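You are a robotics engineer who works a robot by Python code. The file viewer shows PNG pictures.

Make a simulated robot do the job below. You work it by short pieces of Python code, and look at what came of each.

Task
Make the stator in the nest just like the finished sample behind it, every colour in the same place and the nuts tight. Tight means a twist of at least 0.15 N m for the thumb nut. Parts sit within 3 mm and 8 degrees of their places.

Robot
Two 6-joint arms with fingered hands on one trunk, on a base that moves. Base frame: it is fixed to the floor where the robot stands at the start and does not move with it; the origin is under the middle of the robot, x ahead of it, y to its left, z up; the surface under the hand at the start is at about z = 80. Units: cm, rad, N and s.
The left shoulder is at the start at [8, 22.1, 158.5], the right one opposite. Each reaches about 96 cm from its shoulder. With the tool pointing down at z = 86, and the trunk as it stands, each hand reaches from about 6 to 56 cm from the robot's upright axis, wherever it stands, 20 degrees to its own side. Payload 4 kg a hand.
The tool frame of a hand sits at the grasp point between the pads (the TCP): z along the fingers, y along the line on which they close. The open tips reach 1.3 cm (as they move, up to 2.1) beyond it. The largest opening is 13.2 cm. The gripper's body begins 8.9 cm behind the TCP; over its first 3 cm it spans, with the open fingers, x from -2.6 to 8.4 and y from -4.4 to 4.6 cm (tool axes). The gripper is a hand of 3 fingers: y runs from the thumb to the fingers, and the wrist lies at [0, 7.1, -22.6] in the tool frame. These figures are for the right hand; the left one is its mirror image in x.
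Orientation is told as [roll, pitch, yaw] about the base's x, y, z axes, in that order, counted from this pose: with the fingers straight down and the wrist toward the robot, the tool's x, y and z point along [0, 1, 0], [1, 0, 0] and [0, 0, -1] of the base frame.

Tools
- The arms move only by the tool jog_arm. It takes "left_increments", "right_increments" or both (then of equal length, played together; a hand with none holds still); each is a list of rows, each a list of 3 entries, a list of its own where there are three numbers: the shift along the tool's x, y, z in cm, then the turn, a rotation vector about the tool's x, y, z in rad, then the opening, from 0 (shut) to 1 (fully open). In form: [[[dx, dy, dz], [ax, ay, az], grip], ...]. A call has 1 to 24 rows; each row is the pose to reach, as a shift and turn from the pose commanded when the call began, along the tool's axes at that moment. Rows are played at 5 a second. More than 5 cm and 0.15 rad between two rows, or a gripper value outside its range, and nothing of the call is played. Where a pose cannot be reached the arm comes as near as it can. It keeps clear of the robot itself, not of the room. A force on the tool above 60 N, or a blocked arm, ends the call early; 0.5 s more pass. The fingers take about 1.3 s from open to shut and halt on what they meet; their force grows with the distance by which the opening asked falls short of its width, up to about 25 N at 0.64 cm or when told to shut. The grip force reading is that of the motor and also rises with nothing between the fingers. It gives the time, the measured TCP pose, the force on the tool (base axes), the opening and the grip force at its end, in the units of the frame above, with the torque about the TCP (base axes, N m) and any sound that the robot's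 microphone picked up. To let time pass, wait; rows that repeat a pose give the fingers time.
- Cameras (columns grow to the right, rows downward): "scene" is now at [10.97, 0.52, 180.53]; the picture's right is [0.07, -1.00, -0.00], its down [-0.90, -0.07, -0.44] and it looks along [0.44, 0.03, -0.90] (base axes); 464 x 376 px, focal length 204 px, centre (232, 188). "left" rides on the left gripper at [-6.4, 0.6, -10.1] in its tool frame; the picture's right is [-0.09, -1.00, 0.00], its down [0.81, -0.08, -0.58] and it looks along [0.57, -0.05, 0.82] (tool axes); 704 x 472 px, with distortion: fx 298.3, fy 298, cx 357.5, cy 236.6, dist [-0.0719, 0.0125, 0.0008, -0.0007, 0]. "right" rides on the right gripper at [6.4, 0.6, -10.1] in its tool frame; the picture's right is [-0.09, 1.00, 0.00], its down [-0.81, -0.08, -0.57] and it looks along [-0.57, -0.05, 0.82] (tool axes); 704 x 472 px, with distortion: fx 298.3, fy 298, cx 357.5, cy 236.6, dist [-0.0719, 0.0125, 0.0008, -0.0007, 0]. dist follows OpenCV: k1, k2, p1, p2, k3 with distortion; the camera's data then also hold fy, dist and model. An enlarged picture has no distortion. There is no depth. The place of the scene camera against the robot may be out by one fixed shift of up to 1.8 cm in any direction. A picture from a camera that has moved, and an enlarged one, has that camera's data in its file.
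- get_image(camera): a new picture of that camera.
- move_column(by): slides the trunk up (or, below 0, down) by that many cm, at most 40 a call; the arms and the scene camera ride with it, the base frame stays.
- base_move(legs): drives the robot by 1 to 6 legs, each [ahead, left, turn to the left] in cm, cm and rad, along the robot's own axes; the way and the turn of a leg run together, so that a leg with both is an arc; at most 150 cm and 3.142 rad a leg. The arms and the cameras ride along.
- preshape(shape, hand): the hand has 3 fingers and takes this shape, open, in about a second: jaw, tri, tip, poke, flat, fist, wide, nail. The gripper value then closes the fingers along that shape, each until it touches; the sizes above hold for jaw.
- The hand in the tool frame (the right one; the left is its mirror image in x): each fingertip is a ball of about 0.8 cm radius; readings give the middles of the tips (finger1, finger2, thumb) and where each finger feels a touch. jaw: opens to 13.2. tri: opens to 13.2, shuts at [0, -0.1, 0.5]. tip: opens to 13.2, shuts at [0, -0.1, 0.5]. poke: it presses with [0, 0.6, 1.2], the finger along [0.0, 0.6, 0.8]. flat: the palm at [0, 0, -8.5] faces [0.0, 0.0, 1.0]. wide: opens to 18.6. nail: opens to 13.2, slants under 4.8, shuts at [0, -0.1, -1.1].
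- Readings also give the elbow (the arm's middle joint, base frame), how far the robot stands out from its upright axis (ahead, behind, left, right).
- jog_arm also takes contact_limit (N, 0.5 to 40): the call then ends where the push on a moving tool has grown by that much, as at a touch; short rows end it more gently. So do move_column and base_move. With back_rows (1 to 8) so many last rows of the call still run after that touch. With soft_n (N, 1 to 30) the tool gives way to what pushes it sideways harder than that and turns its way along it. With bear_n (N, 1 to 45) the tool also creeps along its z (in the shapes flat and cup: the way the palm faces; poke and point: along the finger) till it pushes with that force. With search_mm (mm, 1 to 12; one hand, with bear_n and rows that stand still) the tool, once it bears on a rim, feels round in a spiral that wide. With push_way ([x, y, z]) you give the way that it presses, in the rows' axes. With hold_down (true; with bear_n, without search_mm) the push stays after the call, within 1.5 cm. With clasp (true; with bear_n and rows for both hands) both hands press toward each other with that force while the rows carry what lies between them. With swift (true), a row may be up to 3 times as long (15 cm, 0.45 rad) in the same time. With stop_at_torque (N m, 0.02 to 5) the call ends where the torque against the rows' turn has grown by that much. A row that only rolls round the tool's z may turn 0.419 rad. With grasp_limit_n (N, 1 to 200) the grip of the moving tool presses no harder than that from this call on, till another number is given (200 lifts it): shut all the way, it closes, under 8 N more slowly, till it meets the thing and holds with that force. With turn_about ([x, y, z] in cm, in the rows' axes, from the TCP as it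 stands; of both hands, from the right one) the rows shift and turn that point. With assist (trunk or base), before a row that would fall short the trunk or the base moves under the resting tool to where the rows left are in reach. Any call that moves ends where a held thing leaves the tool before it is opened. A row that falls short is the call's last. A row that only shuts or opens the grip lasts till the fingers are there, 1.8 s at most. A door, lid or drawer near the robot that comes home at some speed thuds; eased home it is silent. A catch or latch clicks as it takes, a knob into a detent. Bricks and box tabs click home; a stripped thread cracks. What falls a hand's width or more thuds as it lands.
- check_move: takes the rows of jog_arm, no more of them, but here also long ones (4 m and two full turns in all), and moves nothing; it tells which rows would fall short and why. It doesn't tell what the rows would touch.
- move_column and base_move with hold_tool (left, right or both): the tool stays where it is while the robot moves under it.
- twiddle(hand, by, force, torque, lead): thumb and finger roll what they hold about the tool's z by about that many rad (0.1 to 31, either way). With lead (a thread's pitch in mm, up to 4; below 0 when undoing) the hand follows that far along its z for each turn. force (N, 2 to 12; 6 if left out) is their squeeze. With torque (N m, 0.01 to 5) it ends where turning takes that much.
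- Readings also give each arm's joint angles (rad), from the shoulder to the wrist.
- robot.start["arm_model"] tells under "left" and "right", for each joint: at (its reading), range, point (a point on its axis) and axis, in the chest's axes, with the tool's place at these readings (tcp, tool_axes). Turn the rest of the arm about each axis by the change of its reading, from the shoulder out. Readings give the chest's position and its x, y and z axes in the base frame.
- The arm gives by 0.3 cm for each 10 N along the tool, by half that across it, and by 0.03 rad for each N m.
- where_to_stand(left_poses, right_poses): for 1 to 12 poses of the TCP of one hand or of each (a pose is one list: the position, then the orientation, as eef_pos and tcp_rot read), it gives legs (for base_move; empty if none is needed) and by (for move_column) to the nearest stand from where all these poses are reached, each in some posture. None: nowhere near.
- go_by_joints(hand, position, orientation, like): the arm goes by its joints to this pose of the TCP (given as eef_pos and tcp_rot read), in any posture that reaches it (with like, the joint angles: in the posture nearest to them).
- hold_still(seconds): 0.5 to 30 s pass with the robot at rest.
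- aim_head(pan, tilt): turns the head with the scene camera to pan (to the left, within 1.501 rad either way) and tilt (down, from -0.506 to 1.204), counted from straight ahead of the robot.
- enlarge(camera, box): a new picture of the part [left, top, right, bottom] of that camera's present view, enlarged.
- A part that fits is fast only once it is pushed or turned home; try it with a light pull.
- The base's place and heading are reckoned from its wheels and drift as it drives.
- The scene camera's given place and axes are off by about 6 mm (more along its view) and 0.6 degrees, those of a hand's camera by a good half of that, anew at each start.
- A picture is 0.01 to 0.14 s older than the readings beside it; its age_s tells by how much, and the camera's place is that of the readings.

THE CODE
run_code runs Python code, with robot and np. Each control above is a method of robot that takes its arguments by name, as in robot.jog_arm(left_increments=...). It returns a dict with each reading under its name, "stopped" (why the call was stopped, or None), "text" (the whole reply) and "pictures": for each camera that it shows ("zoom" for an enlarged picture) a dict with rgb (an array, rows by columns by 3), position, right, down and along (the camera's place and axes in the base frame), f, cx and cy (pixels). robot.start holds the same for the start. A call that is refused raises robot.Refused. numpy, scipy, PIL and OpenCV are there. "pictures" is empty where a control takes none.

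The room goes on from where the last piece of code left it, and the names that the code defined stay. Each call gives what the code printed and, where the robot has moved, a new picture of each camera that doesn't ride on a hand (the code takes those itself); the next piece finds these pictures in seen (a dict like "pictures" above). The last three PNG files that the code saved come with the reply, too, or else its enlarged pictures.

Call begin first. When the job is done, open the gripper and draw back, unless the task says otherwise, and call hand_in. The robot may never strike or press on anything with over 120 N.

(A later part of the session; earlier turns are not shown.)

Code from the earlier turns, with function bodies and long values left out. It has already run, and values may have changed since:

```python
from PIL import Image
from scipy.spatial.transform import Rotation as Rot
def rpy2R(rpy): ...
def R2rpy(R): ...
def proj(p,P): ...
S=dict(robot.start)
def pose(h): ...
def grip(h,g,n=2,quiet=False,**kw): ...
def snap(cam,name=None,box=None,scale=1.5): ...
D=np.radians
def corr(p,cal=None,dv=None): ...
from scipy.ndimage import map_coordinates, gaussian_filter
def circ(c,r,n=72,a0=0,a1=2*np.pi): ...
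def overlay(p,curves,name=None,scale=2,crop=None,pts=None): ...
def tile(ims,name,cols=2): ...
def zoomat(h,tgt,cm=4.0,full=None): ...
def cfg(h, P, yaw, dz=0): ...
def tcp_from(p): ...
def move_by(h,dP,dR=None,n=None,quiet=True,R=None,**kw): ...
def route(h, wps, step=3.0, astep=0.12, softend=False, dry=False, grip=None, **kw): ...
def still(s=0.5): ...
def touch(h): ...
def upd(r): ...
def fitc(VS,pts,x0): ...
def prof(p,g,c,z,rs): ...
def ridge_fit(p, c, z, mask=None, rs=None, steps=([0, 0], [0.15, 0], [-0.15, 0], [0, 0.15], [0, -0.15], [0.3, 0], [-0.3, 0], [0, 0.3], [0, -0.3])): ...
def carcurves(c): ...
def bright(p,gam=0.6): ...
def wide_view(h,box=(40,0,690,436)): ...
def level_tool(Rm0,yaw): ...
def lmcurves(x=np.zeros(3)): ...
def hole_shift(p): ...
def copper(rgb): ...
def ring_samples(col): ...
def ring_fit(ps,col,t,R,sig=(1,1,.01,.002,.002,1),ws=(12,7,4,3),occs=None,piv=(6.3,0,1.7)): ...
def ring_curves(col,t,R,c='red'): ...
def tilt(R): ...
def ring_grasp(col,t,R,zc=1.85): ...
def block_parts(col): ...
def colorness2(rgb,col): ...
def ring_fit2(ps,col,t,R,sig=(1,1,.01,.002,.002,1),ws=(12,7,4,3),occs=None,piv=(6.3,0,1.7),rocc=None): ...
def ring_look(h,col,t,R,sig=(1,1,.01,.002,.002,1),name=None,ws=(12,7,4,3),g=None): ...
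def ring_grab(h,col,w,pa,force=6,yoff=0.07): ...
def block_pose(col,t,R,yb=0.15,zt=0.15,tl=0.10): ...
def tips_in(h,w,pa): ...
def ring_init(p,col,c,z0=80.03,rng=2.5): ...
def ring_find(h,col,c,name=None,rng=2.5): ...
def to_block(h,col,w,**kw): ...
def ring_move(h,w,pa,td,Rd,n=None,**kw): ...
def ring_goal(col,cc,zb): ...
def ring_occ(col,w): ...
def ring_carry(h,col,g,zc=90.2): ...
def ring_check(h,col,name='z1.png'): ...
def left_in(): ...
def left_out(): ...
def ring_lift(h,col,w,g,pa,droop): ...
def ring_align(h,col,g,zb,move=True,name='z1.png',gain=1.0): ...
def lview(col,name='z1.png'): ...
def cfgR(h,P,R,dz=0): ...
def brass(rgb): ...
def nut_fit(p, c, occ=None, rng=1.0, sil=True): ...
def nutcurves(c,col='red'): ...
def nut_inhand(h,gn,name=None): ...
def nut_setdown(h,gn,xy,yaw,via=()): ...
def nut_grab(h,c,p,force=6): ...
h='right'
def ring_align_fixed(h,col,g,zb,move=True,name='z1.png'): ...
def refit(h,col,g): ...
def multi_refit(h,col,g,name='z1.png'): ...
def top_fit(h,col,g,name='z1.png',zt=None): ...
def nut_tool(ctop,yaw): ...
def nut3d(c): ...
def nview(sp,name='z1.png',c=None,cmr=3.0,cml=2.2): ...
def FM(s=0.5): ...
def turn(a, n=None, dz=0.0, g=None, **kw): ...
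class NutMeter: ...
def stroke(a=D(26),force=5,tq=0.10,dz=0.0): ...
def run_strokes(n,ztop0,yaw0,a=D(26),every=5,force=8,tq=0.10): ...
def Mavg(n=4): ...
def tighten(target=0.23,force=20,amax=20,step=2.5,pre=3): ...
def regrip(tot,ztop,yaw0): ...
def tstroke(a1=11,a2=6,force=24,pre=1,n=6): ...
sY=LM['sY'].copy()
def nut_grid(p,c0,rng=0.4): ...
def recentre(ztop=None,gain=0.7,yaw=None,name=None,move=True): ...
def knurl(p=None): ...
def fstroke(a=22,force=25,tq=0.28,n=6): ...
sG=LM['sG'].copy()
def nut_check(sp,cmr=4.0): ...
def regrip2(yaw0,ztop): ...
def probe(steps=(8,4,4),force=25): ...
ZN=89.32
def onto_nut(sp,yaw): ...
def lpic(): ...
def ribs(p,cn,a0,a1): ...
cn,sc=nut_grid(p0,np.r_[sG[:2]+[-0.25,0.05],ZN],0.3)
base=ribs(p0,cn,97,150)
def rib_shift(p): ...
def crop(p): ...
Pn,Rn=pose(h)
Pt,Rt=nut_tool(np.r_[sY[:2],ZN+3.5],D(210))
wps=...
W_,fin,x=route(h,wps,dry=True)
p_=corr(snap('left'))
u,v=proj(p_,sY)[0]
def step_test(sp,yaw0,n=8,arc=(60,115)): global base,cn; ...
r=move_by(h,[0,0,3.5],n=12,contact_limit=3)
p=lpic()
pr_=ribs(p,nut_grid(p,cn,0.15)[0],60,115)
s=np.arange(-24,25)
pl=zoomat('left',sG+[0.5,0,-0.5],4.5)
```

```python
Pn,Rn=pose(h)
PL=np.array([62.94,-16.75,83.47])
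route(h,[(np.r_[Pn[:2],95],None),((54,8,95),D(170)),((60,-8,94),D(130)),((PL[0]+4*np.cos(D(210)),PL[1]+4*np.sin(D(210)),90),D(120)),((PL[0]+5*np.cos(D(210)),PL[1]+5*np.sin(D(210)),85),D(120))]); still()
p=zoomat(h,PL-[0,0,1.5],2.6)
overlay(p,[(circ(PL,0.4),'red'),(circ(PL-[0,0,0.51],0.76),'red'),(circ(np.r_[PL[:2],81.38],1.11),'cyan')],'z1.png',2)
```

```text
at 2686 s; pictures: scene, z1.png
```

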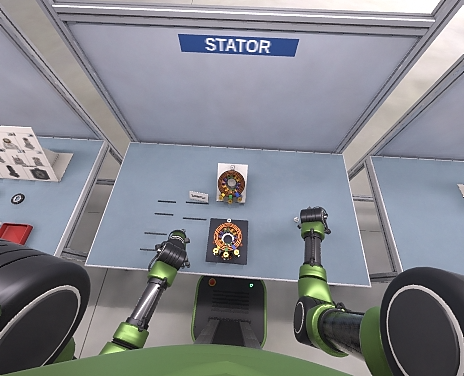

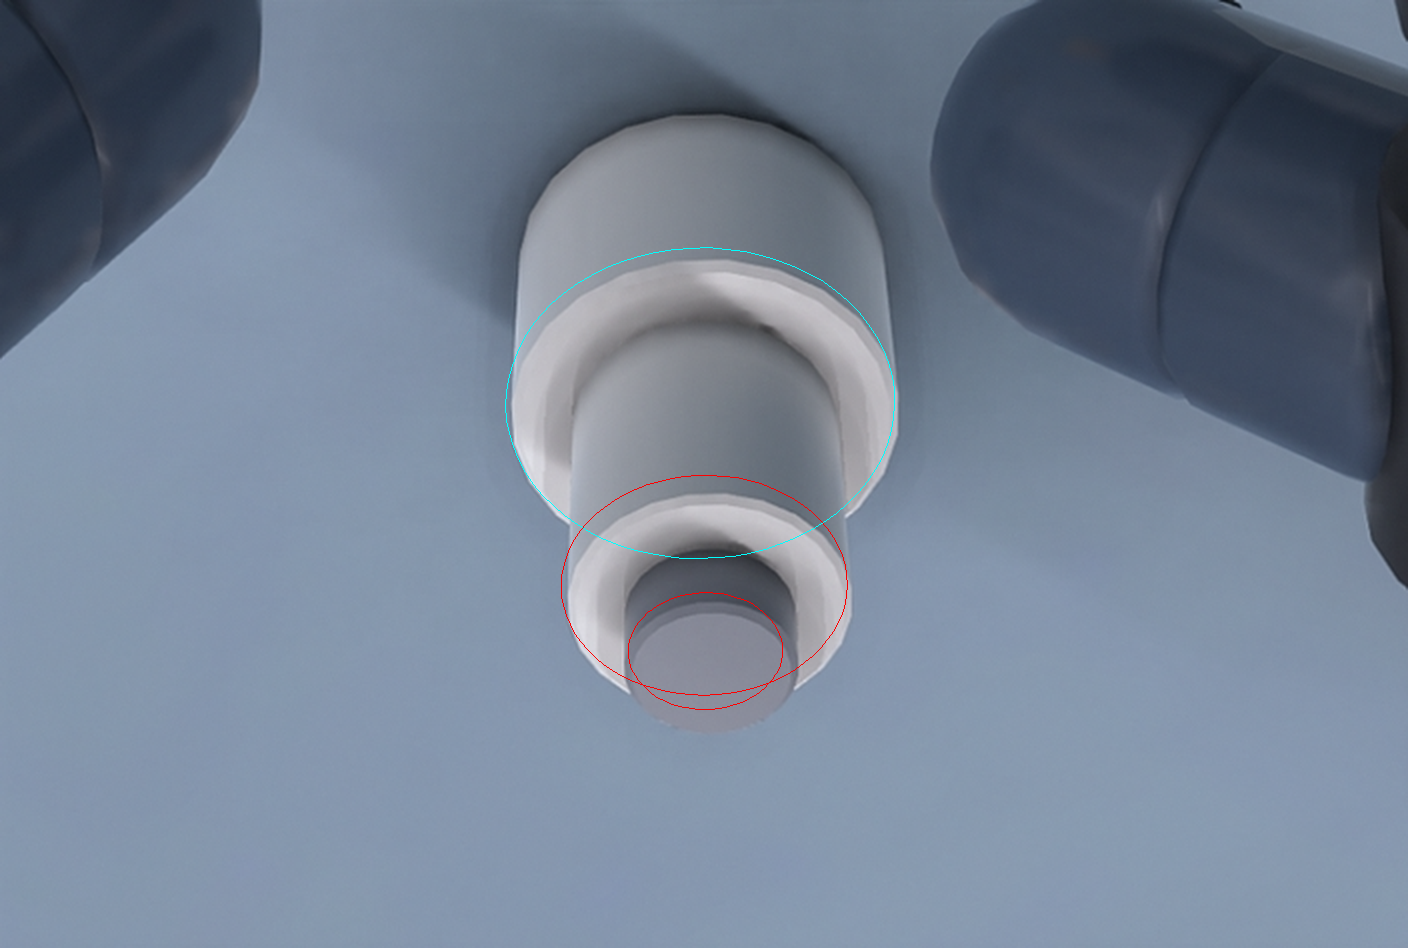

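```python
Pn,Rn=pose(h)
wps=[(np.r_[Pn[:2],92],None),((72,-10,98),D(140)),((80,-4,101),D(160))]
W_,fin,x=route(h,wps,dry=True); print(W_,x)
route(h,wps); still()
p=corr(snap(h)); overlay(p,[],'z1.png',2)
```

```text
0.2581214988941798 [-0.191  0.205  1.503 -0.253 -1.058 -2.744]
at 2690 s; pictures: scene, z1.png
```

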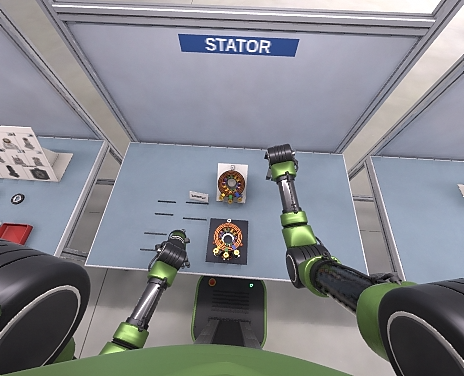

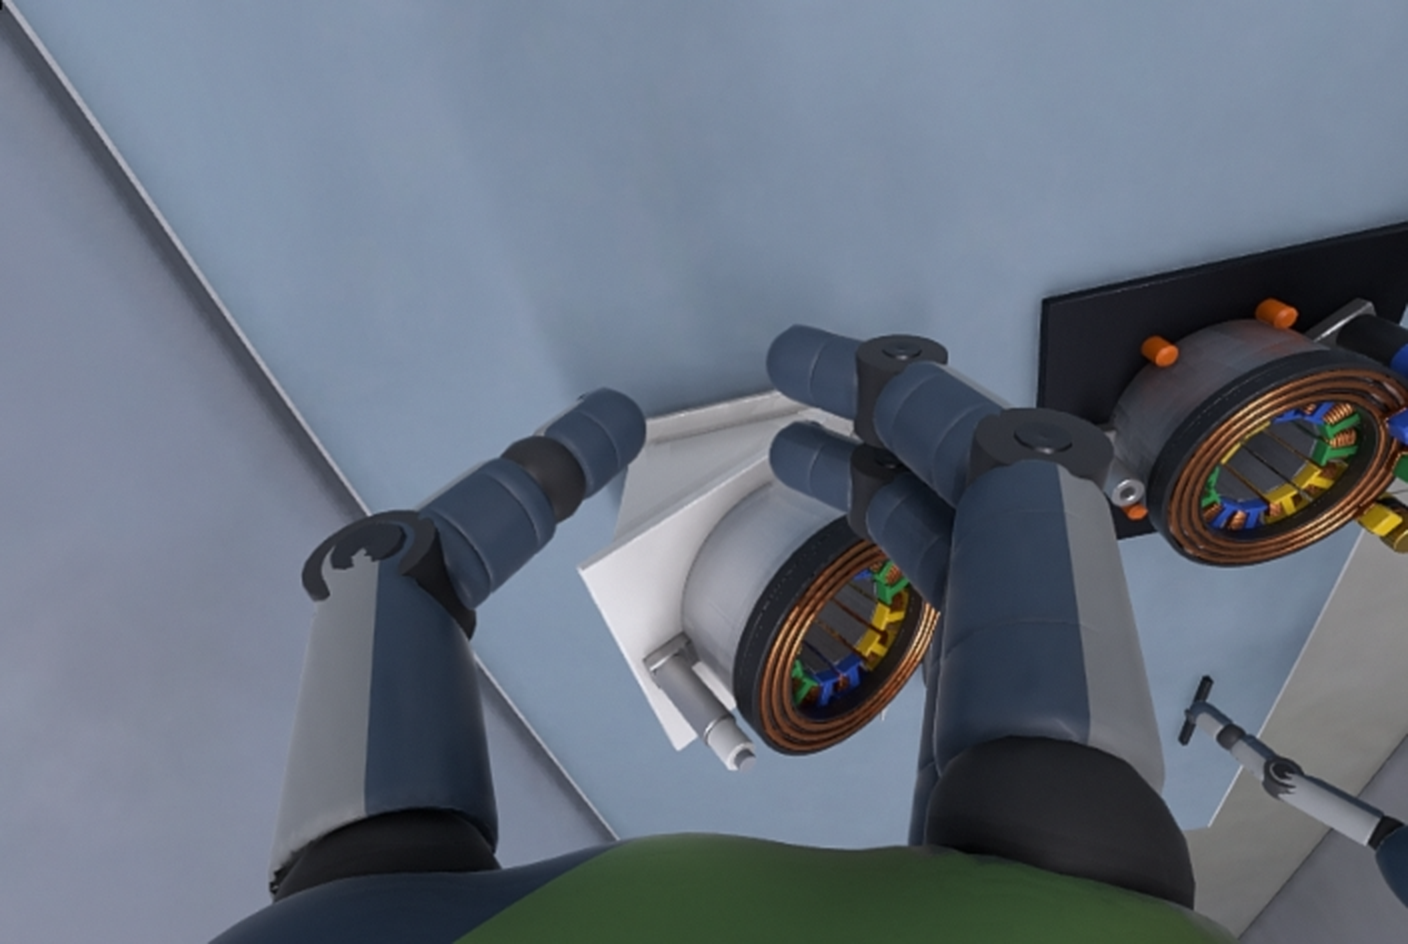

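```python
q=robot.enlarge(camera='right',box=[300,320,420,400])['pictures']['zoom']
Image.fromarray(np.asarray(q['rgb']).astype(np.uint8)).resize((1408,940),Image.LANCZOS).rotate(180).save('z1.png')
```

```text
at 2690 s; pictures: z1.png
```

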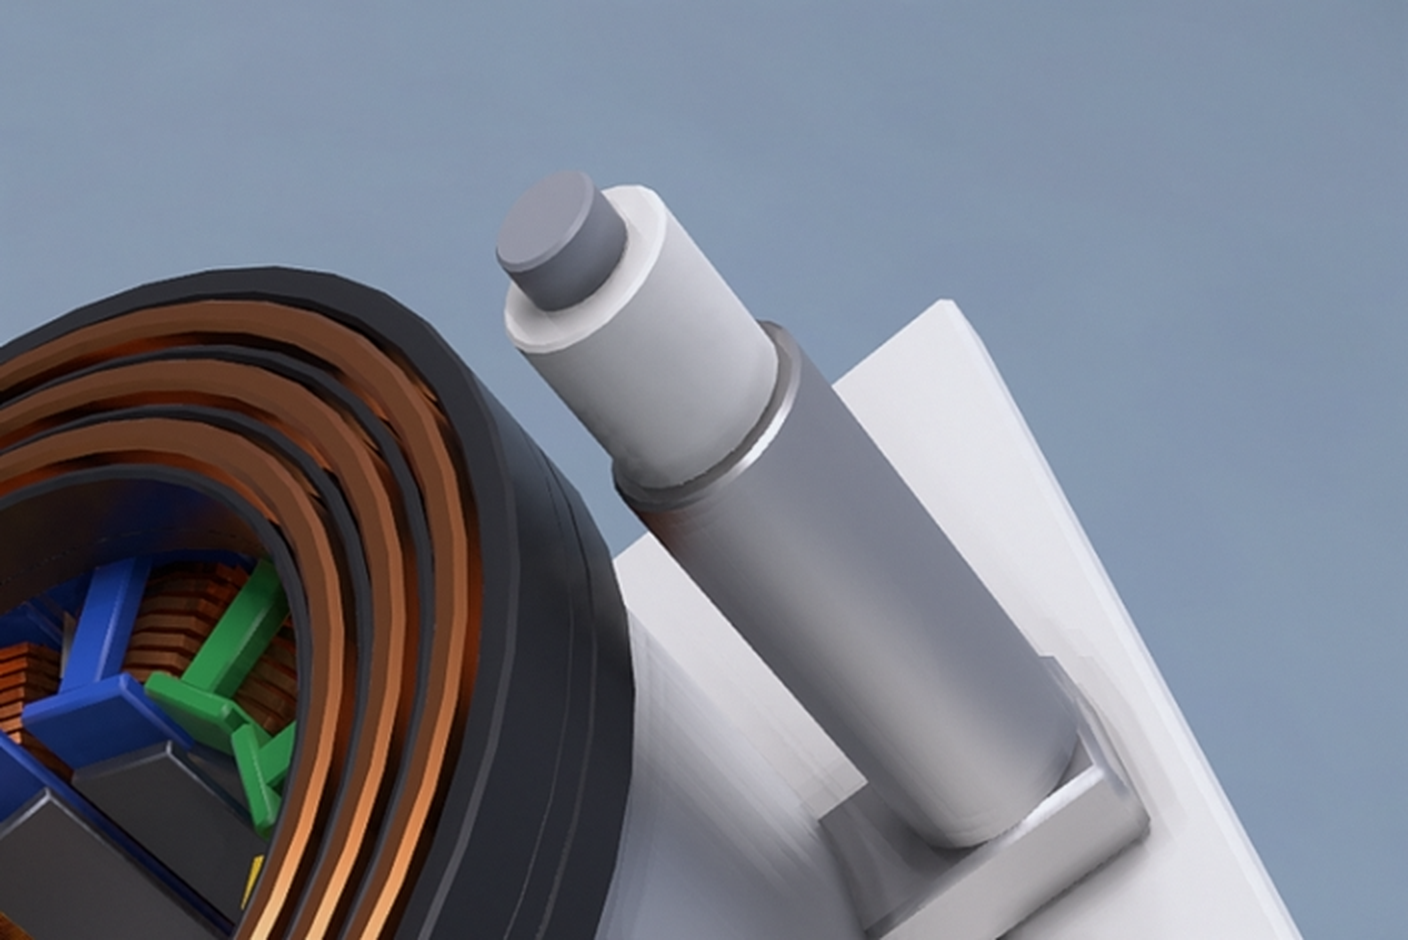

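```python
SK=np.array([65.03,16.90,86.55])
for yw in (-60,-73,-90): m_,x_=cfg(h,SK+[0,0,1.9],D(yw)); print('sock',yw,round(m_,2),x_)
for yw in (-90,-105,-120,-135): m_,x_=cfg(h,PL+[0,0,-0.4],D(yw)); print('plug',yw,round(m_,2),x_)
route('left',[((60,40,93),D(-175)),((65.5,36,89),D(-178))],grip=0.25)
wps=[((68,-10,99),D(140)),((56,-8,95),D(100)),((54,-8,93),D(0)),((56,-10,93),D(-90)),((PL[0],PL[1],89),D(-105))]
W_,fin,x=route(h,wps,dry=True); print(W_,np.round(x,2),np.round(np.degrees([R2rpy(q[1])[2] for q in fin[::4]])))
```

```text
sock -60 0.46 [-0.488  0.171  1.179  0.678 -1.546  1.257]
sock -73 0.59 [-0.484  0.123  1.241  0.71  -1.418  1.434]
sock -90 0.77 [-0.491  0.063  1.314  0.711 -1.233  1.676]
plug -90 0.42 [ 0.37   0.214  0.949  0.575 -1.583  0.891]
plug -105 0.54 [ 0.389  0.159  1.024  0.66  -1.469  1.085]
plug -120 0.68 [ 0.398  0.102  1.097  0.72  -1.332  1.279]
plug -135 0.83 [ 0.395  0.047  1.163  0.752 -1.174  1.48 ]
0.03713000000000011 [ 0.39  0.08  1.31  0.66 -1.64  1.21] [156. 140. 113.  87.  60.  34.   7. -19. -46. -71. -94.]
at 2692 s; pictures: scene
```

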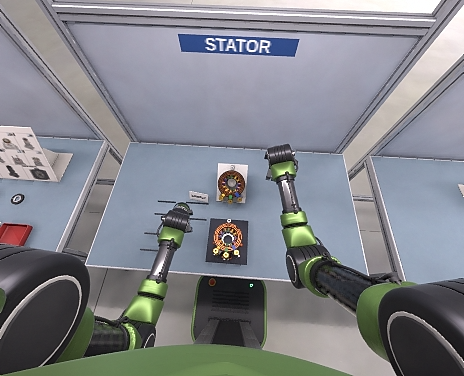

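```python
route(h,wps,grip=2.6/13.2); route(h,[((PL[0],PL[1],86.0),D(-105))]); still()
def plug_grid(p,c0,rng=0.5):
    # c0: centre of the cap's top; the head's top is 0.51 lower
    im=gaussian_filter(np.log(np.asarray(p['rgb'],float)+12),(1.0,1.0,0)); gm=np.sqrt(sum(np.gradient(im[...,k],axis=a)**2 for k in range(3) for a in (0,1))); gm=np.clip(gm,0,0.05)
    a=np.radians(np.arange(0,360,5)); N=np.c_[np.cos(a),np.sin(a),0*a]; v=c0[:2]-p['position'][:2]; v/=np.linalg.norm(v); near=N[:,:2]@v<0.3
    A=np.vstack([N*0.43,N[near]*0.73-[0,0,.51]]); B=np.vstack([N*0.30,N[near]*0.6-[0,0,.51]]); L=np.vstack([A,B]); W=np.r_[np.ones(len(A)),-0.5*np.ones(len(B))]/len(A); c=c0.copy()
    for r_,st in ((rng,0.03),(0.03,0.01)):
        g_=np.arange(-r_,r_+.001,st); XY=np.array([(i,j,0) for i in g_ for j in g_])+c
        uv=proj(p,(XY[:,None]+L[None]).reshape(-1,3)); sc=map_coordinates(gm,[uv[:,1]-.5,uv[:,0]-.5],order=1,mode='nearest').reshape(len(XY),-1)@W; c=XY[sc.argmax()]
    return c,round(float(sc.max()),3)
def plugcurves(c): return [(circ(c,0.43),'red'),(circ(c-[0,0,.51],0.75),'red'),(circ(c-[0,0,2.09],0.75),'cyan')]
p=zoomat(h,PL-[0,0,1.0],2.4); c,sc=plug_grid(p,PL.copy()); print(c,sc)
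overlay(p,plugcurves(c)+[(circ(np.r_[c[:2],81.38],1.11),'cyan')],'z1.png',1.5)
```

```text
[ 62.78 -16.65  83.47] 0.034
at 2704 s; pictures: scene, z1.png
```

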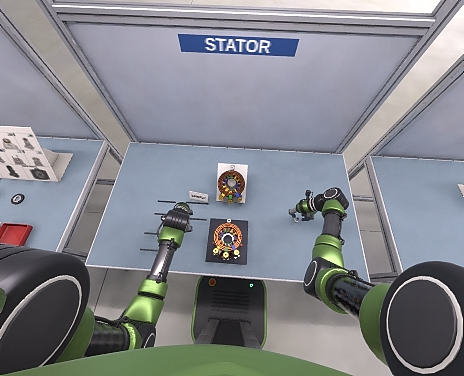

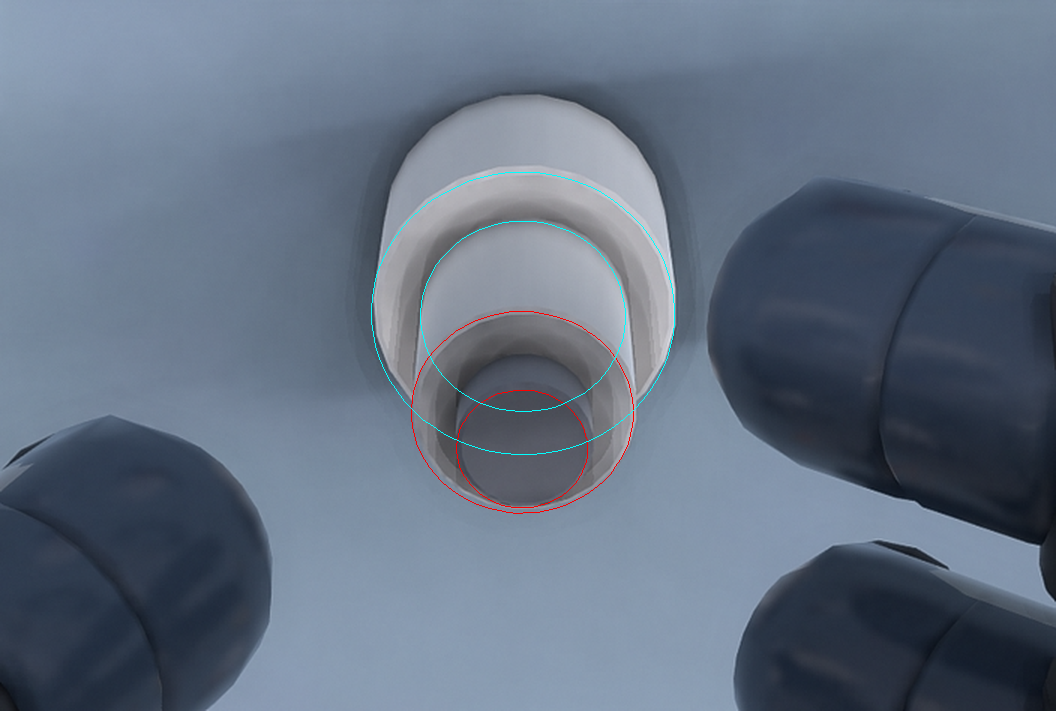

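```python
gp=np.array([0,0.28,-0.45]); Rg=rpy2R([0,0,D(-105)])
Pm,Rm=tcp_from(p); d=c+[0,0,1.5]-Rg@gp-Pm; move_by(h,d,Rg@Rm.T,contact_limit=3); still()
p=zoomat(h,c-[0,0,1.0],2.4); c,sc=plug_grid(p,c); Pm,Rm=tcp_from(p); d=c-Rg@gp-Pm; print(c,sc,d)
r=move_by(h,d*[.8,.8,1],Rg@Rm.T,n=8,contact_limit=2.5); still(); print(r['stopped'],touch(h))
p=zoomat(h,c-[0,0,1.0],2.4); c,sc=plug_grid(p,c); Pm,Rm=tcp_from(p); d=c-Rg@gp-Pm; print(c,sc,d)
if np.abs(d).max()>0.07: move_by(h,d*0.7,n=2); still()
grip(h,0.0,n=3,grasp_limit_n=5); print(FM())
p=zoomat(h,c-[0,0,1.0],2.4); c,sc=plug_grid(p,c); Pm,Rm=tcp_from(p); gp=Rm.T@(c-Pm); print(c,sc,gp)
overlay(p,plugcurves(c)+[(circ(np.r_[c[:2],81.38],1.11),'cyan')],'z1.png',1.5)
```

```text
[ 62.82 -16.79  83.47] 0.032 [-0.029  0.071 -1.578]
None None
[ 62.93 -16.76  83.47] 0.032 [ 0.04  -0.059  0.129]
r t=2711 pos [ 62.63 -16.44  83.01] rpy [-0.005 -0.001 -1.834] F [-0.5 -0.6  1.7] M [-0.02  0.02  0.  ] w 0.63 gf 4.2 q [ 0.39  0.14  0.    1.06  0.66 -1.48  1.1 ]
   tips [[1.18, 1.37, 0.45], [-1.26, 1.05, 0.53], [0.02, -1.08, 0.4]] {'right_touch': [[0.62, 0.9, 0.83], [-0.6, 0.92, 1.03], [0.0, -0.47, 0.41]]}
(array([-0.83, -0.63,  0.64]), array([-0.02, -0.02, -0.01]))
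[ 62.72 -16.82  83.47] 0.028 [-0.147  0.409 -0.351]
at 2712 s; pictures: scene, z1.png
```

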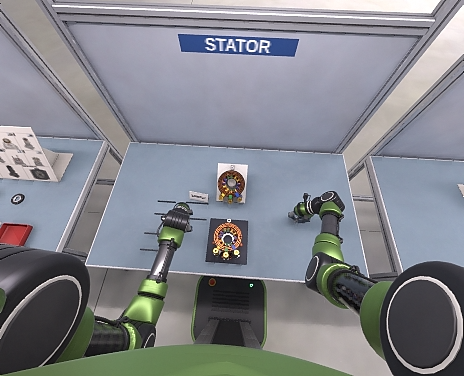

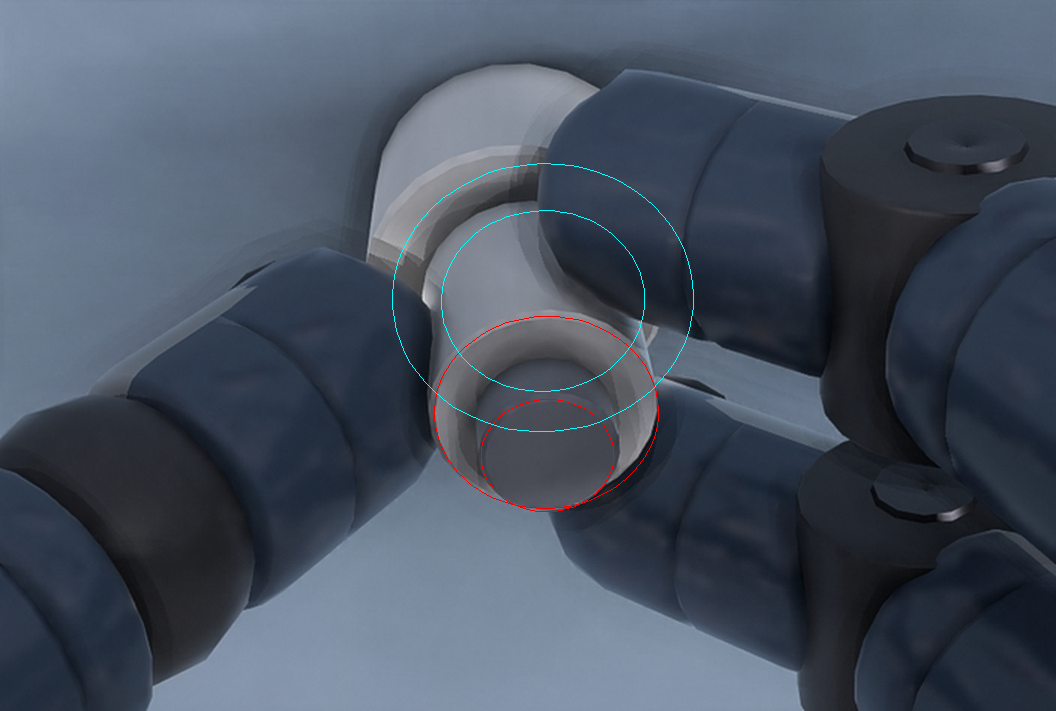

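```python
grip(h,2.2/13.2,n=3,quiet=True); still(); print(touch(h))
gp=np.array([0,0.36,-0.28])
for i in range(2):
    p=zoomat(h,c-[0,0,1.0],2.4); c,sc=plug_grid(p,np.r_[c[:2],83.47]); Pm,Rm=tcp_from(p); d=c-Rg@gp-Pm; print(c,sc,d)
    if i==0: im0=overlay(p,plugcurves(c)+[(circ(np.r_[c[:2],81.38],1.11),'cyan')],None,1)
    if np.abs(d).max()>0.05: move_by(h,d*0.7,n=2); still()
grip(h,0.0,n=3,grasp_limit_n=5); print(FM())
p=zoomat(h,c-[0,0,1.0],2.4); c,sc=plug_grid(p,c); Pm,Rm=tcp_from(p); gp=Rm.T@(c-Pm); print(c,sc,gp)
tile([im0,overlay(p,plugcurves(c)+[(circ(np.r_[c[:2],81.38],1.11),'cyan')],None,1)],'z1.png')
```

```text
None
[ 62.82 -16.72  83.47] 0.031 [-0.065  0.077  0.102]
[ 62.8  -16.77  83.47] 0.032 [-0.007 -0.023  0.155]
r t=2718 pos [ 62.71 -16.46  83.06] rpy [-0.005 -0.001 -1.834] F [-1.  -0.6  0.1] M [-0.01  0.    0.02] w 0.44 gf 5.1 q [ 0.39  0.13  0.    1.07  0.66 -1.48  1.1 ]
   tips [[1.22, 1.19, 0.54], [-1.24, 0.82, 0.55], [0.07, -1.15, 0.41]] {'right_touch': [[0.67, 0.8, 0.52], [-0.61, 0.61, 0.54], [-0.07, -0.43, 0.42]]}
(array([ 0.12, -0.31, -0.03]), array([0.01, 0.01, 0.02]))
[ 62.81 -16.89  83.47] 0.034 [-0.007  0.367 -0.287]
at 2718 s; pictures: scene, z1.png
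```

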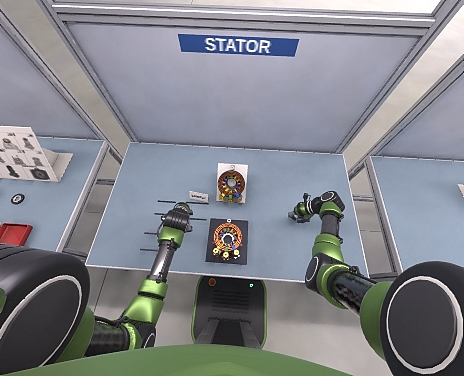

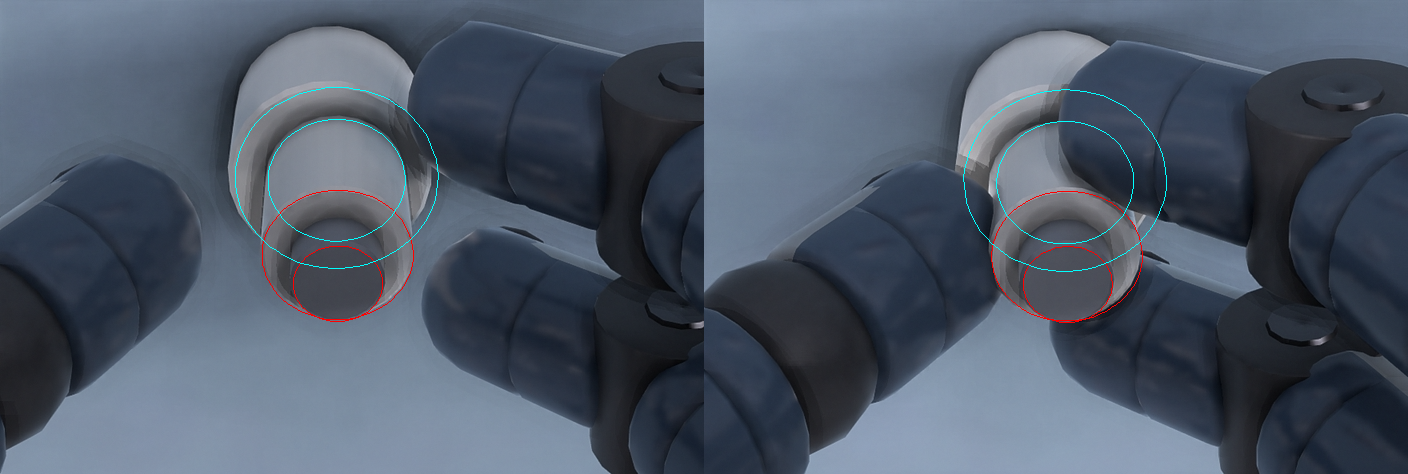

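```python
r=move_by(h,[0,0,0.6],n=6,contact_limit=4); print(r['stopped'],FM(),touch(h))
if not r['stopped']:
    r=move_by(h,[0,0,2.2],n=10,contact_limit=4); print(r['stopped'],FM(),touch(h))
Pm,Rm=tcp_from(corr(snap(h))); p=zoomat(h,Pm+Rm@gp-[0,0,1.5],3.2); Pm,Rm=tcp_from(p); c,sc=plug_grid(p,Pm+Rm@gp); print(Rm.T@(c-Pm),sc)
overlay(p,plugcurves(c)+[(circ(c-[0,0,3.3],0.35),'lime')],'z1.png',2)
```

```text
None (array([-0.21,  0.26, -0.15]), array([ 0.  , -0.02, -0.01])) [[0.7, 0.84, 0.51], [-0.59, 0.62, 0.52], [0.0, -0.37, 0.38]]
None (array([ 0.17,  0.19, -0.58]), array([-0.01,  0.01,  0.  ])) [[0.71, 0.82, 0.49], [-0.59, 0.52, 0.54], [-0.04, -0.35, 0.4]]
[-0.007  0.367 -0.287] 0.037
at 2723 s; pictures: scene, z1.png
```

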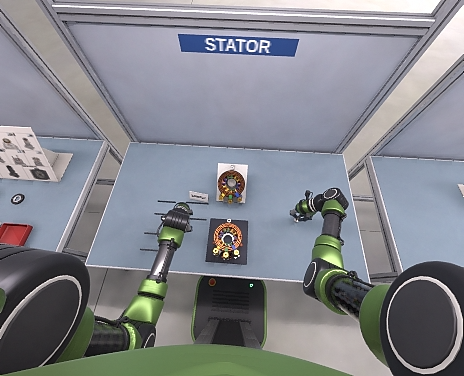

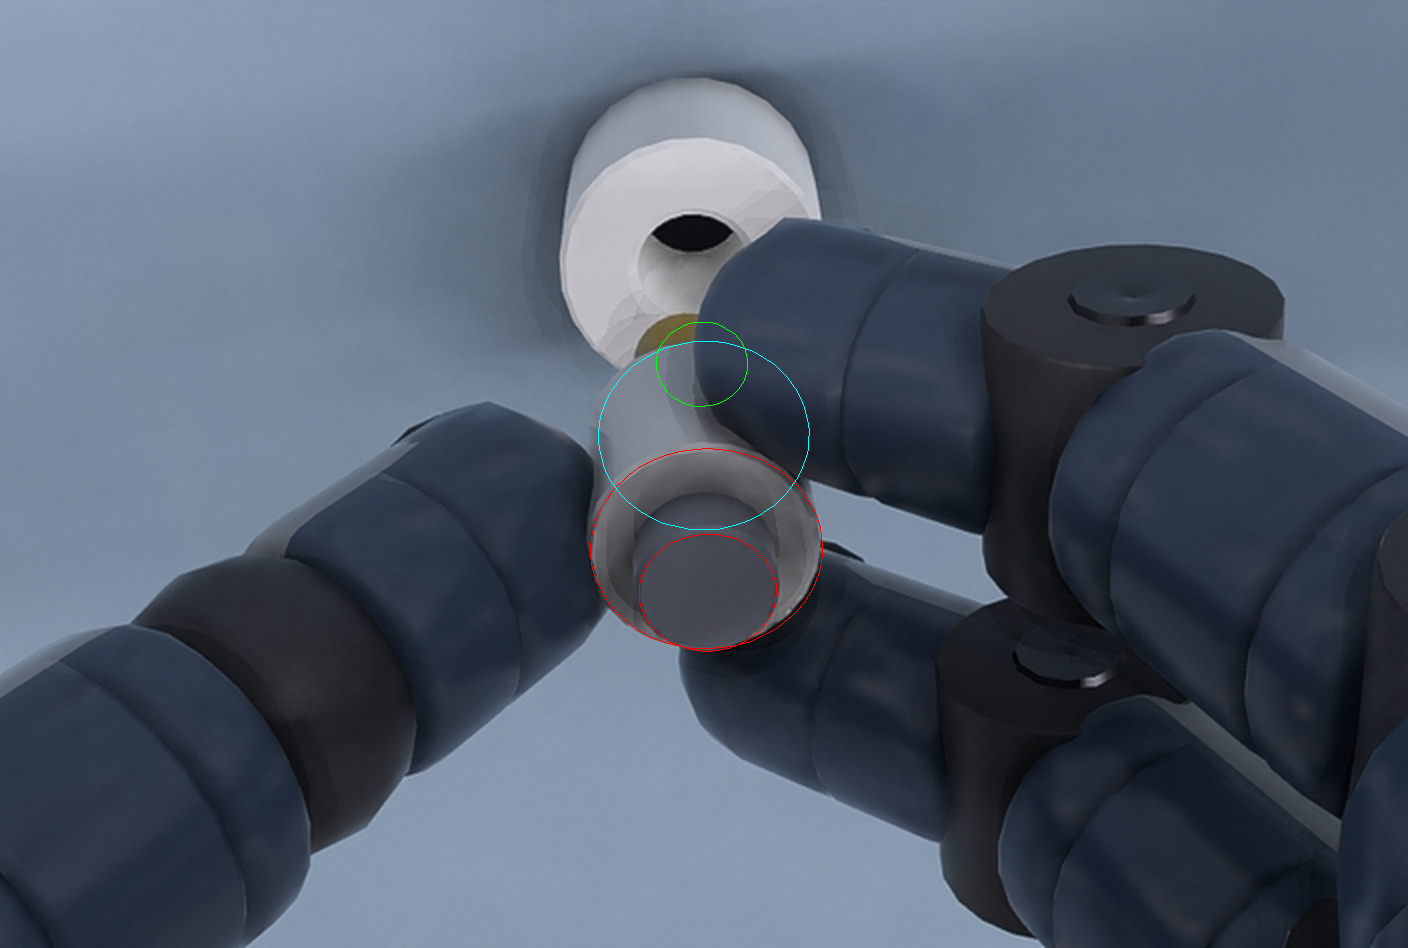

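```python
gp=np.array([0,0.367,-0.287]); gs=gp+[0,-0.11,3.3]
Rs=rpy2R([0,0,D(-73)]); Pt=SK+[0,0,1.5]-Rs@gs
Pn,Rn=pose(h)
route(h,[(np.r_[Pn[:2],92],None),((63,2,94),D(-88)),(Pt+[0,0,2.5],Rs),(Pt,Rs)],step=2.0); still(); print(FM(),touch(h))
def plug_view(name='z1.png',cmr=3.2,cml=2.4):
    pr=zoomat(h,SK+[0,0,1.3],cmr); Pm,Rm=tcp_from(pr); pl=zoomat('left',SK+[0,0,1.0],cml)
    c,sc=plug_grid(pr,Pm+Rm@gp,0.3); print(' cap in tool',Rm.T@(c-Pm),sc,'stem tip - socket',np.round(Pm+Rm@gs-SK,2))
    cs=[(circ(Pm+Rm@gs,0.42),'red'),(circ(c,0.43),'red'),(circ(SK,0.885),'lime'),(circ(SK,0.5),'lime')]
    tile([overlay(bright(pr,0.8),cs,None,1),overlay(bright(pl,0.8),cs,None,1).rotate(180)],name); return pr,pl
pr,pl=plug_view()
```

```text
(array([ 0.2 , -0.13,  0.2 ]), array([ 0.  , -0.03, -0.03])) [[0.72, 0.8, 0.5], [-0.49, 0.69, 0.58], [0.01, -0.37, 0.4]]
 cap in tool [ 0.015  0.351 -0.287] 0.037 stem tip - socket [ 0.17 -0.11  1.6 ]
at 2730 s; pictures: scene, z1.png
```

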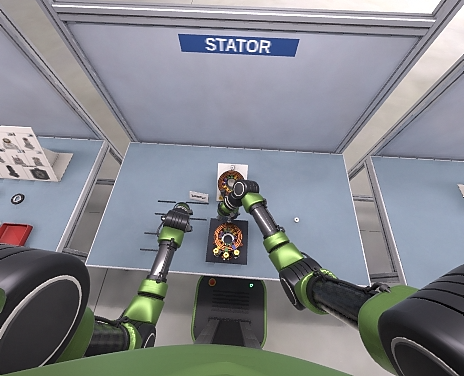

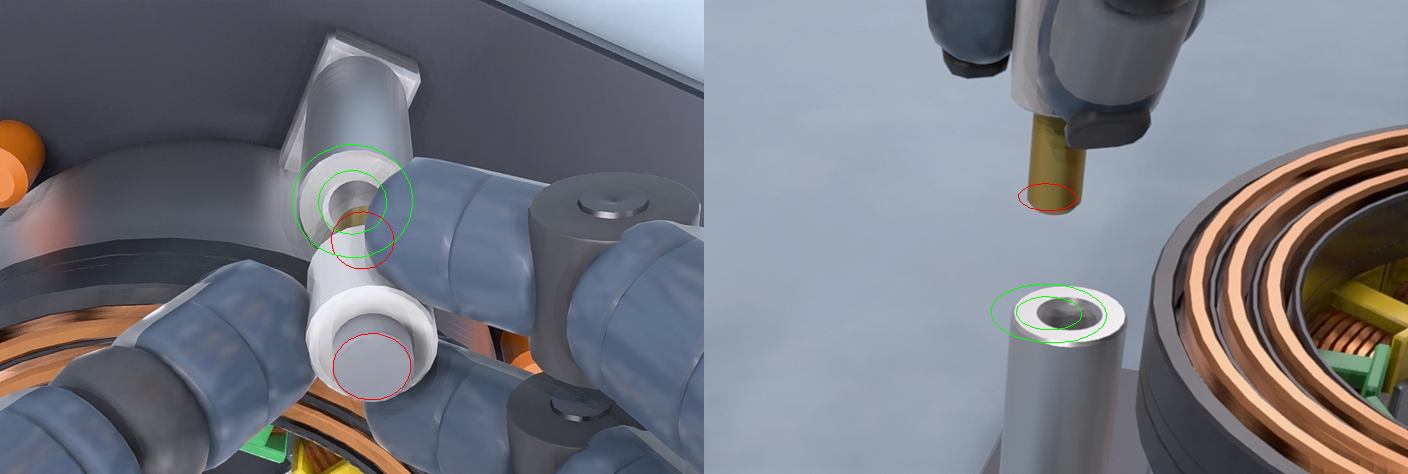

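```python
gs=gp+[0,-0.16,3.3]
Pm,Rm=pose(h); ax=Rm@(gs-gp); ax/=np.linalg.norm(ax); dR=Rot.from_rotvec(np.cross(ax,[0,0,-1])).as_matrix()
dP=np.array([-0.31,0.03,-1.1])+(Rm@gs-dR@Rm@gs)
r=move_by(h,dP,dR,n=5,contact_limit=2.5); print(FM(),touch(h))
SK=SK+[-0.15,-0.05,0]
pr,pl=plug_view()
```

```text
(array([-0.2 ,  0.12, -0.28]), array([0.01, 0.03, 0.02])) [[0.67, 0.78, 0.45], [-0.47, 0.74, 0.58], [0.03, -0.4, 0.5]]
 cap in tool [ 0.015  0.351 -0.288] 0.038 stem tip - socket [-0.02  0.05  0.49]
at 2732 s; pictures: scene, z1.png
```

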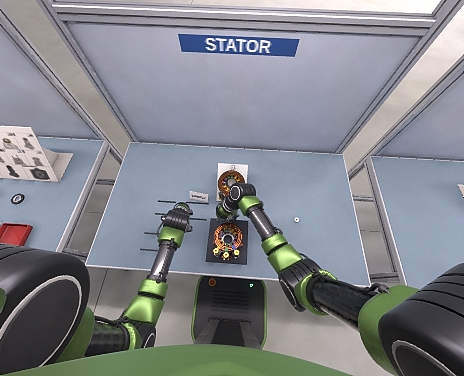

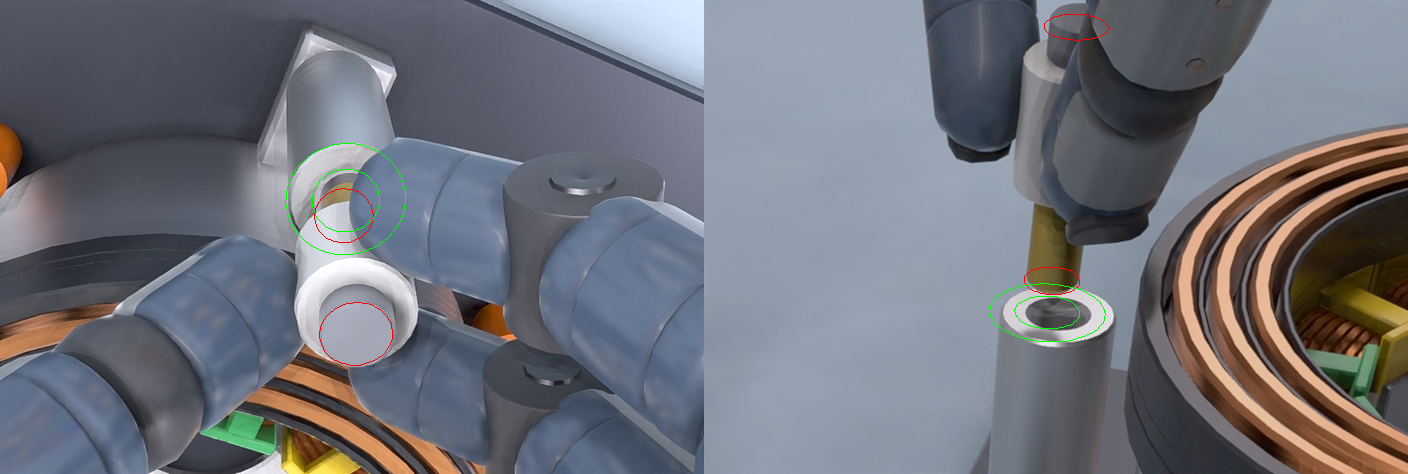

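```python
move_by(h,[-0.08,0,-0.15],n=2,contact_limit=2.5); still(); z0=pose(h)[0][2]
r=move_by(h,[0,0,-1.2],n=20,contact_limit=2.5); print(FM(),touch(h),z0-pose(h)[0][2])
pr,pl=plug_view()
```

```text
r t=2736 pos [64.62 17.35 89.33] rpy [ 0.005 -0.053 -1.271] F [ 0.4 -0.7  1.1] M [-0.04  0.02  0.  ] w 0.24 gf 5.2 q [-0.53  0.09  0.    1.32  0.65 -1.42  1.5 ] STOP: stopped in row 12 (right hand): the force on the tool changed by as much as was asked; the commanded pose now lies on the row's line, as far along as the tool got
(array([ 0.42, -0.82,  0.57]), array([ 0.03, -0.03, -0.01])) [[0.73, 0.77, 0.51], [-0.64, 0.57, 0.61], [0.01, -0.38, 0.44]] 0.37000000000000455
 cap in tool [ 0.051  0.404 -0.285] 0.035 stem tip - socket [-0.14  0.06 -0.1 ]
at 2737 s; pictures: scene, z1.png
```

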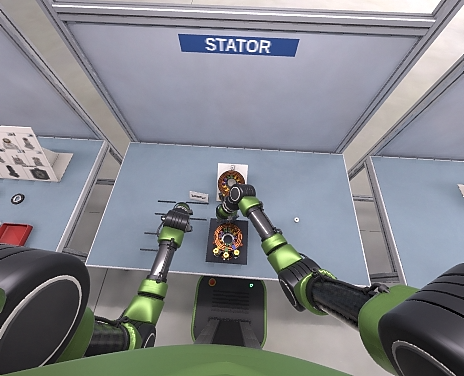

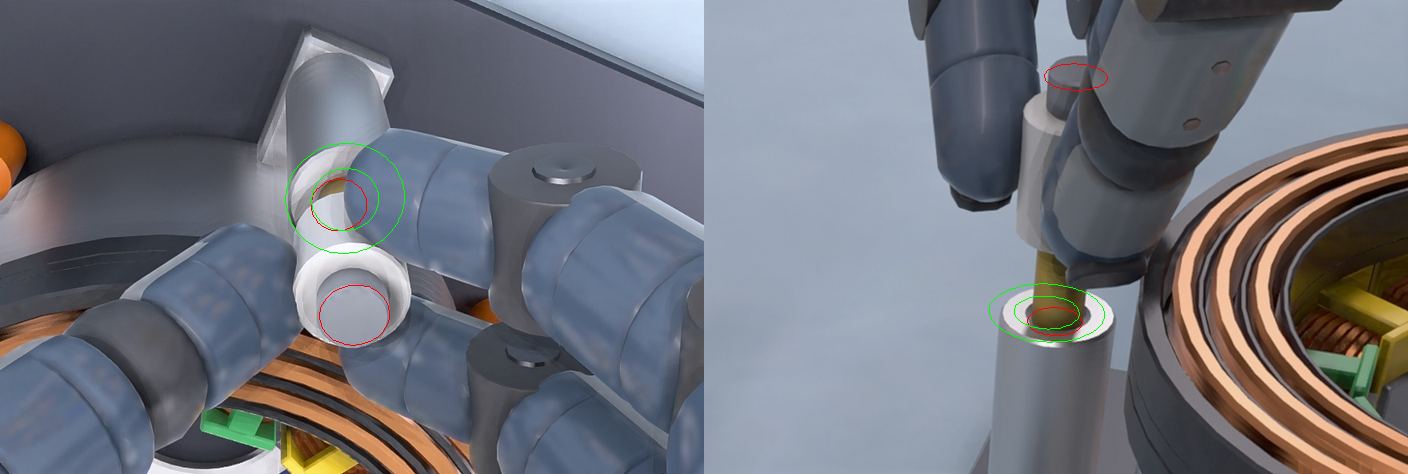

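```python
move_by(h,[0.02,-0.09,0],n=2); print(FM()); z0=pose(h)[0][2]
r=move_by(h,[0,0,-0.9],n=18,contact_limit=3.5); print(FM(),touch(h),z0-pose(h)[0][2])
pr,pl=plug_view()
```

```text
(array([ 0.04, -0.24,  1.07]), array([ 0.03, -0.01,  0.  ]))
r t=2742 pos [64.76 17.26 88.5 ] rpy [ 0.005 -0.053 -1.271] F [ 1.5 -0.3 -0.2] M [-0.01  0.   -0.01] w 0.36 gf 4.8 q [-0.53  0.1   0.    1.29  0.66 -1.4   1.49] STOP: stopped in row 18 (right hand): the force on the tool changed by as much as was asked; the commanded pose now lies on the row's line, as far along as the tool got
(array([ 0.91, -0.92, -0.32]), array([ 0.01, -0.02, -0.02])) [[0.68, 0.77, 0.54], [-0.6, 0.61, 0.53], [-0.12, -0.6, 0.45]] 0.7600000000000051
 cap in tool [ 0.077  0.39  -0.286] 0.036 stem tip - socket [ 0.03  0.05 -0.83]
at 2743 s; pictures: scene, z1.png
```

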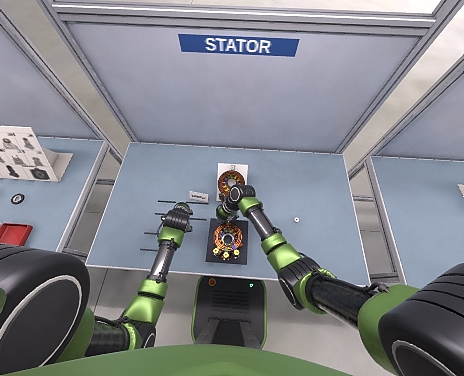

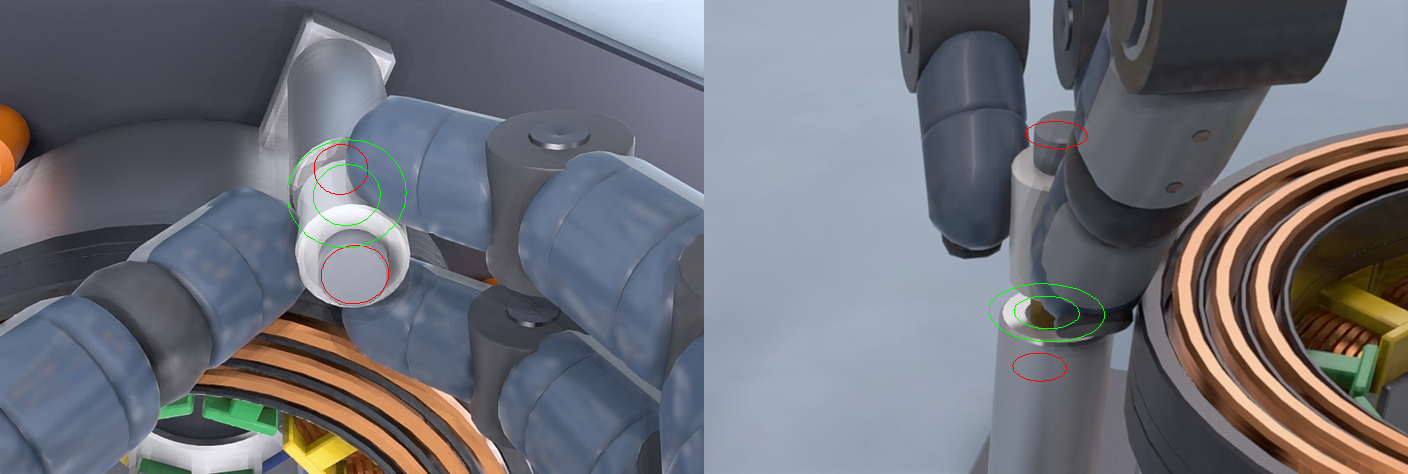

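```python
grip(h,1.2/13.2,n=3); print(FM(),touch(h))
r=move_by(h,[0.03,0,3.0],n=12,contact_limit=3); print(r['stopped'],FM(),touch(h))
pr=zoomat(h,SK+[0,0,1.3],3.2); pl=zoomat('left',SK+[0,0,0.8],1.6)
tile([overlay(bright(pr,0.8),[],None,1),overlay(bright(pl,0.8),[],None,1).rotate(180)],'z1.png')
```

```text
r t=2745 pos [64.73 17.25 88.66] rpy [ 0.005 -0.051 -1.275] F [ 3.1 -1.8  3. ] M [ 0.04  0.03 -0.04] w 1.15 gf 0.0 q [-0.53  0.1   0.    1.3   0.66 -1.4   1.49]
   tips [[1.22, 1.44, 0.65], [-1.18, 1.43, 0.45], [-0.03, -1.49, 0.41]] {'right_touch': [None, None, [-0.57, -1.74, 0.99]]}
(array([ 3.02, -2.12,  2.89]), array([ 0.04, -0.02, -0.02])) [None, None, [-0.63, -1.83, 1.09]]
r t=2747 pos [64.64 17.28 89.11] rpy [ 0.003 -0.052 -1.275] F [1.2 0.1 0.2] M [ 0.04 -0.04 -0.02] w 1.18 gf 0.0 q [-0.53  0.09  0.    1.31  0.65 -1.41  1.5 ] STOP: stopped in row 5 (right hand): the force on the tool changed by as much as was asked; the commanded pose now lies on the row's line, as far along as the tool got
stopped in row 5 (right hand): the force on the tool changed by as much as was asked; the commanded pose now lies on the row's line, as far along as the tool got (array([ 0.52, -0.08, -0.17]), array([0.01, 0.  , 0.03])) None
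at 2747 s; pictures: scene, z1.png
```

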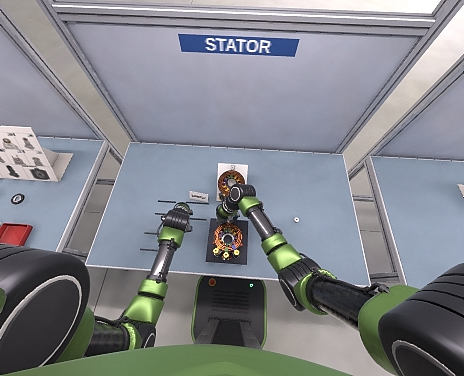

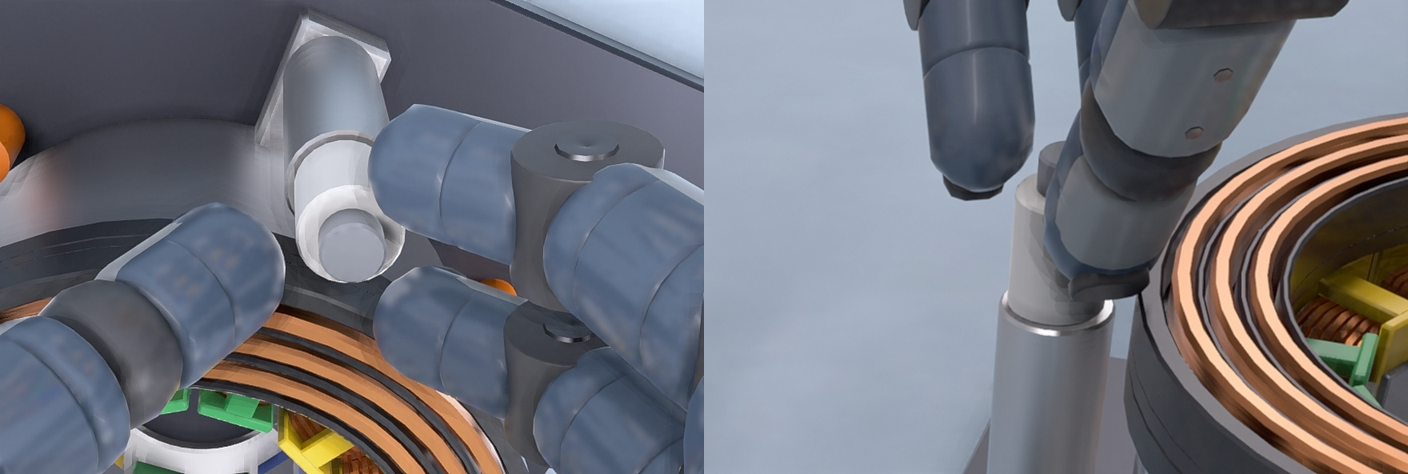

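```python
r=move_by(h,[0,0,2.2],n=8,contact_limit=3); print(r['stopped'],FM(),touch(h))
Rs=rpy2R([0,0,D(-73)]); Pm,Rm=pose(h); move_by(h,[0,0,0],Rs@Rm.T); still()
p=zoomat(h,SK+[0,0,1.3],2.6); cp,sc=plug_grid(p,SK+[0,0,2.09],0.5); Pm,Rm=tcp_from(p); print(cp,sc)
th=np.array([0,-1.55,1.4]); d=cp+[0,0,0.5]-Rm@th-Pm; print(d)
move_by(h,[d[0],d[1],0]); move_by(h,[0,0,d[2]],contact_limit=2.5); still()
p_=corr(snap('left')); u,v=proj(p_,SK+[0,0,1.0])[0]; BOX=[u-59.6,v-40,u+59.6,v+40]; pl0=lpic()
pr=zoomat(h,SK+[0,0,1.8],2.6)
tile([overlay(bright(pr,0.8),plugcurves(cp),None,1),overlay(bright(pl0,0.8),[],None,1).rotate(180)],'z1.png')
```

```text
None (array([ 0.27,  0.1 , -0.04]), array([ 0.  , -0.03, -0.01])) None
[65.04 16.92 88.64] 0.025
[ 0.67  -1.788 -0.828]
at 2753 s; pictures: scene, z1.png
```

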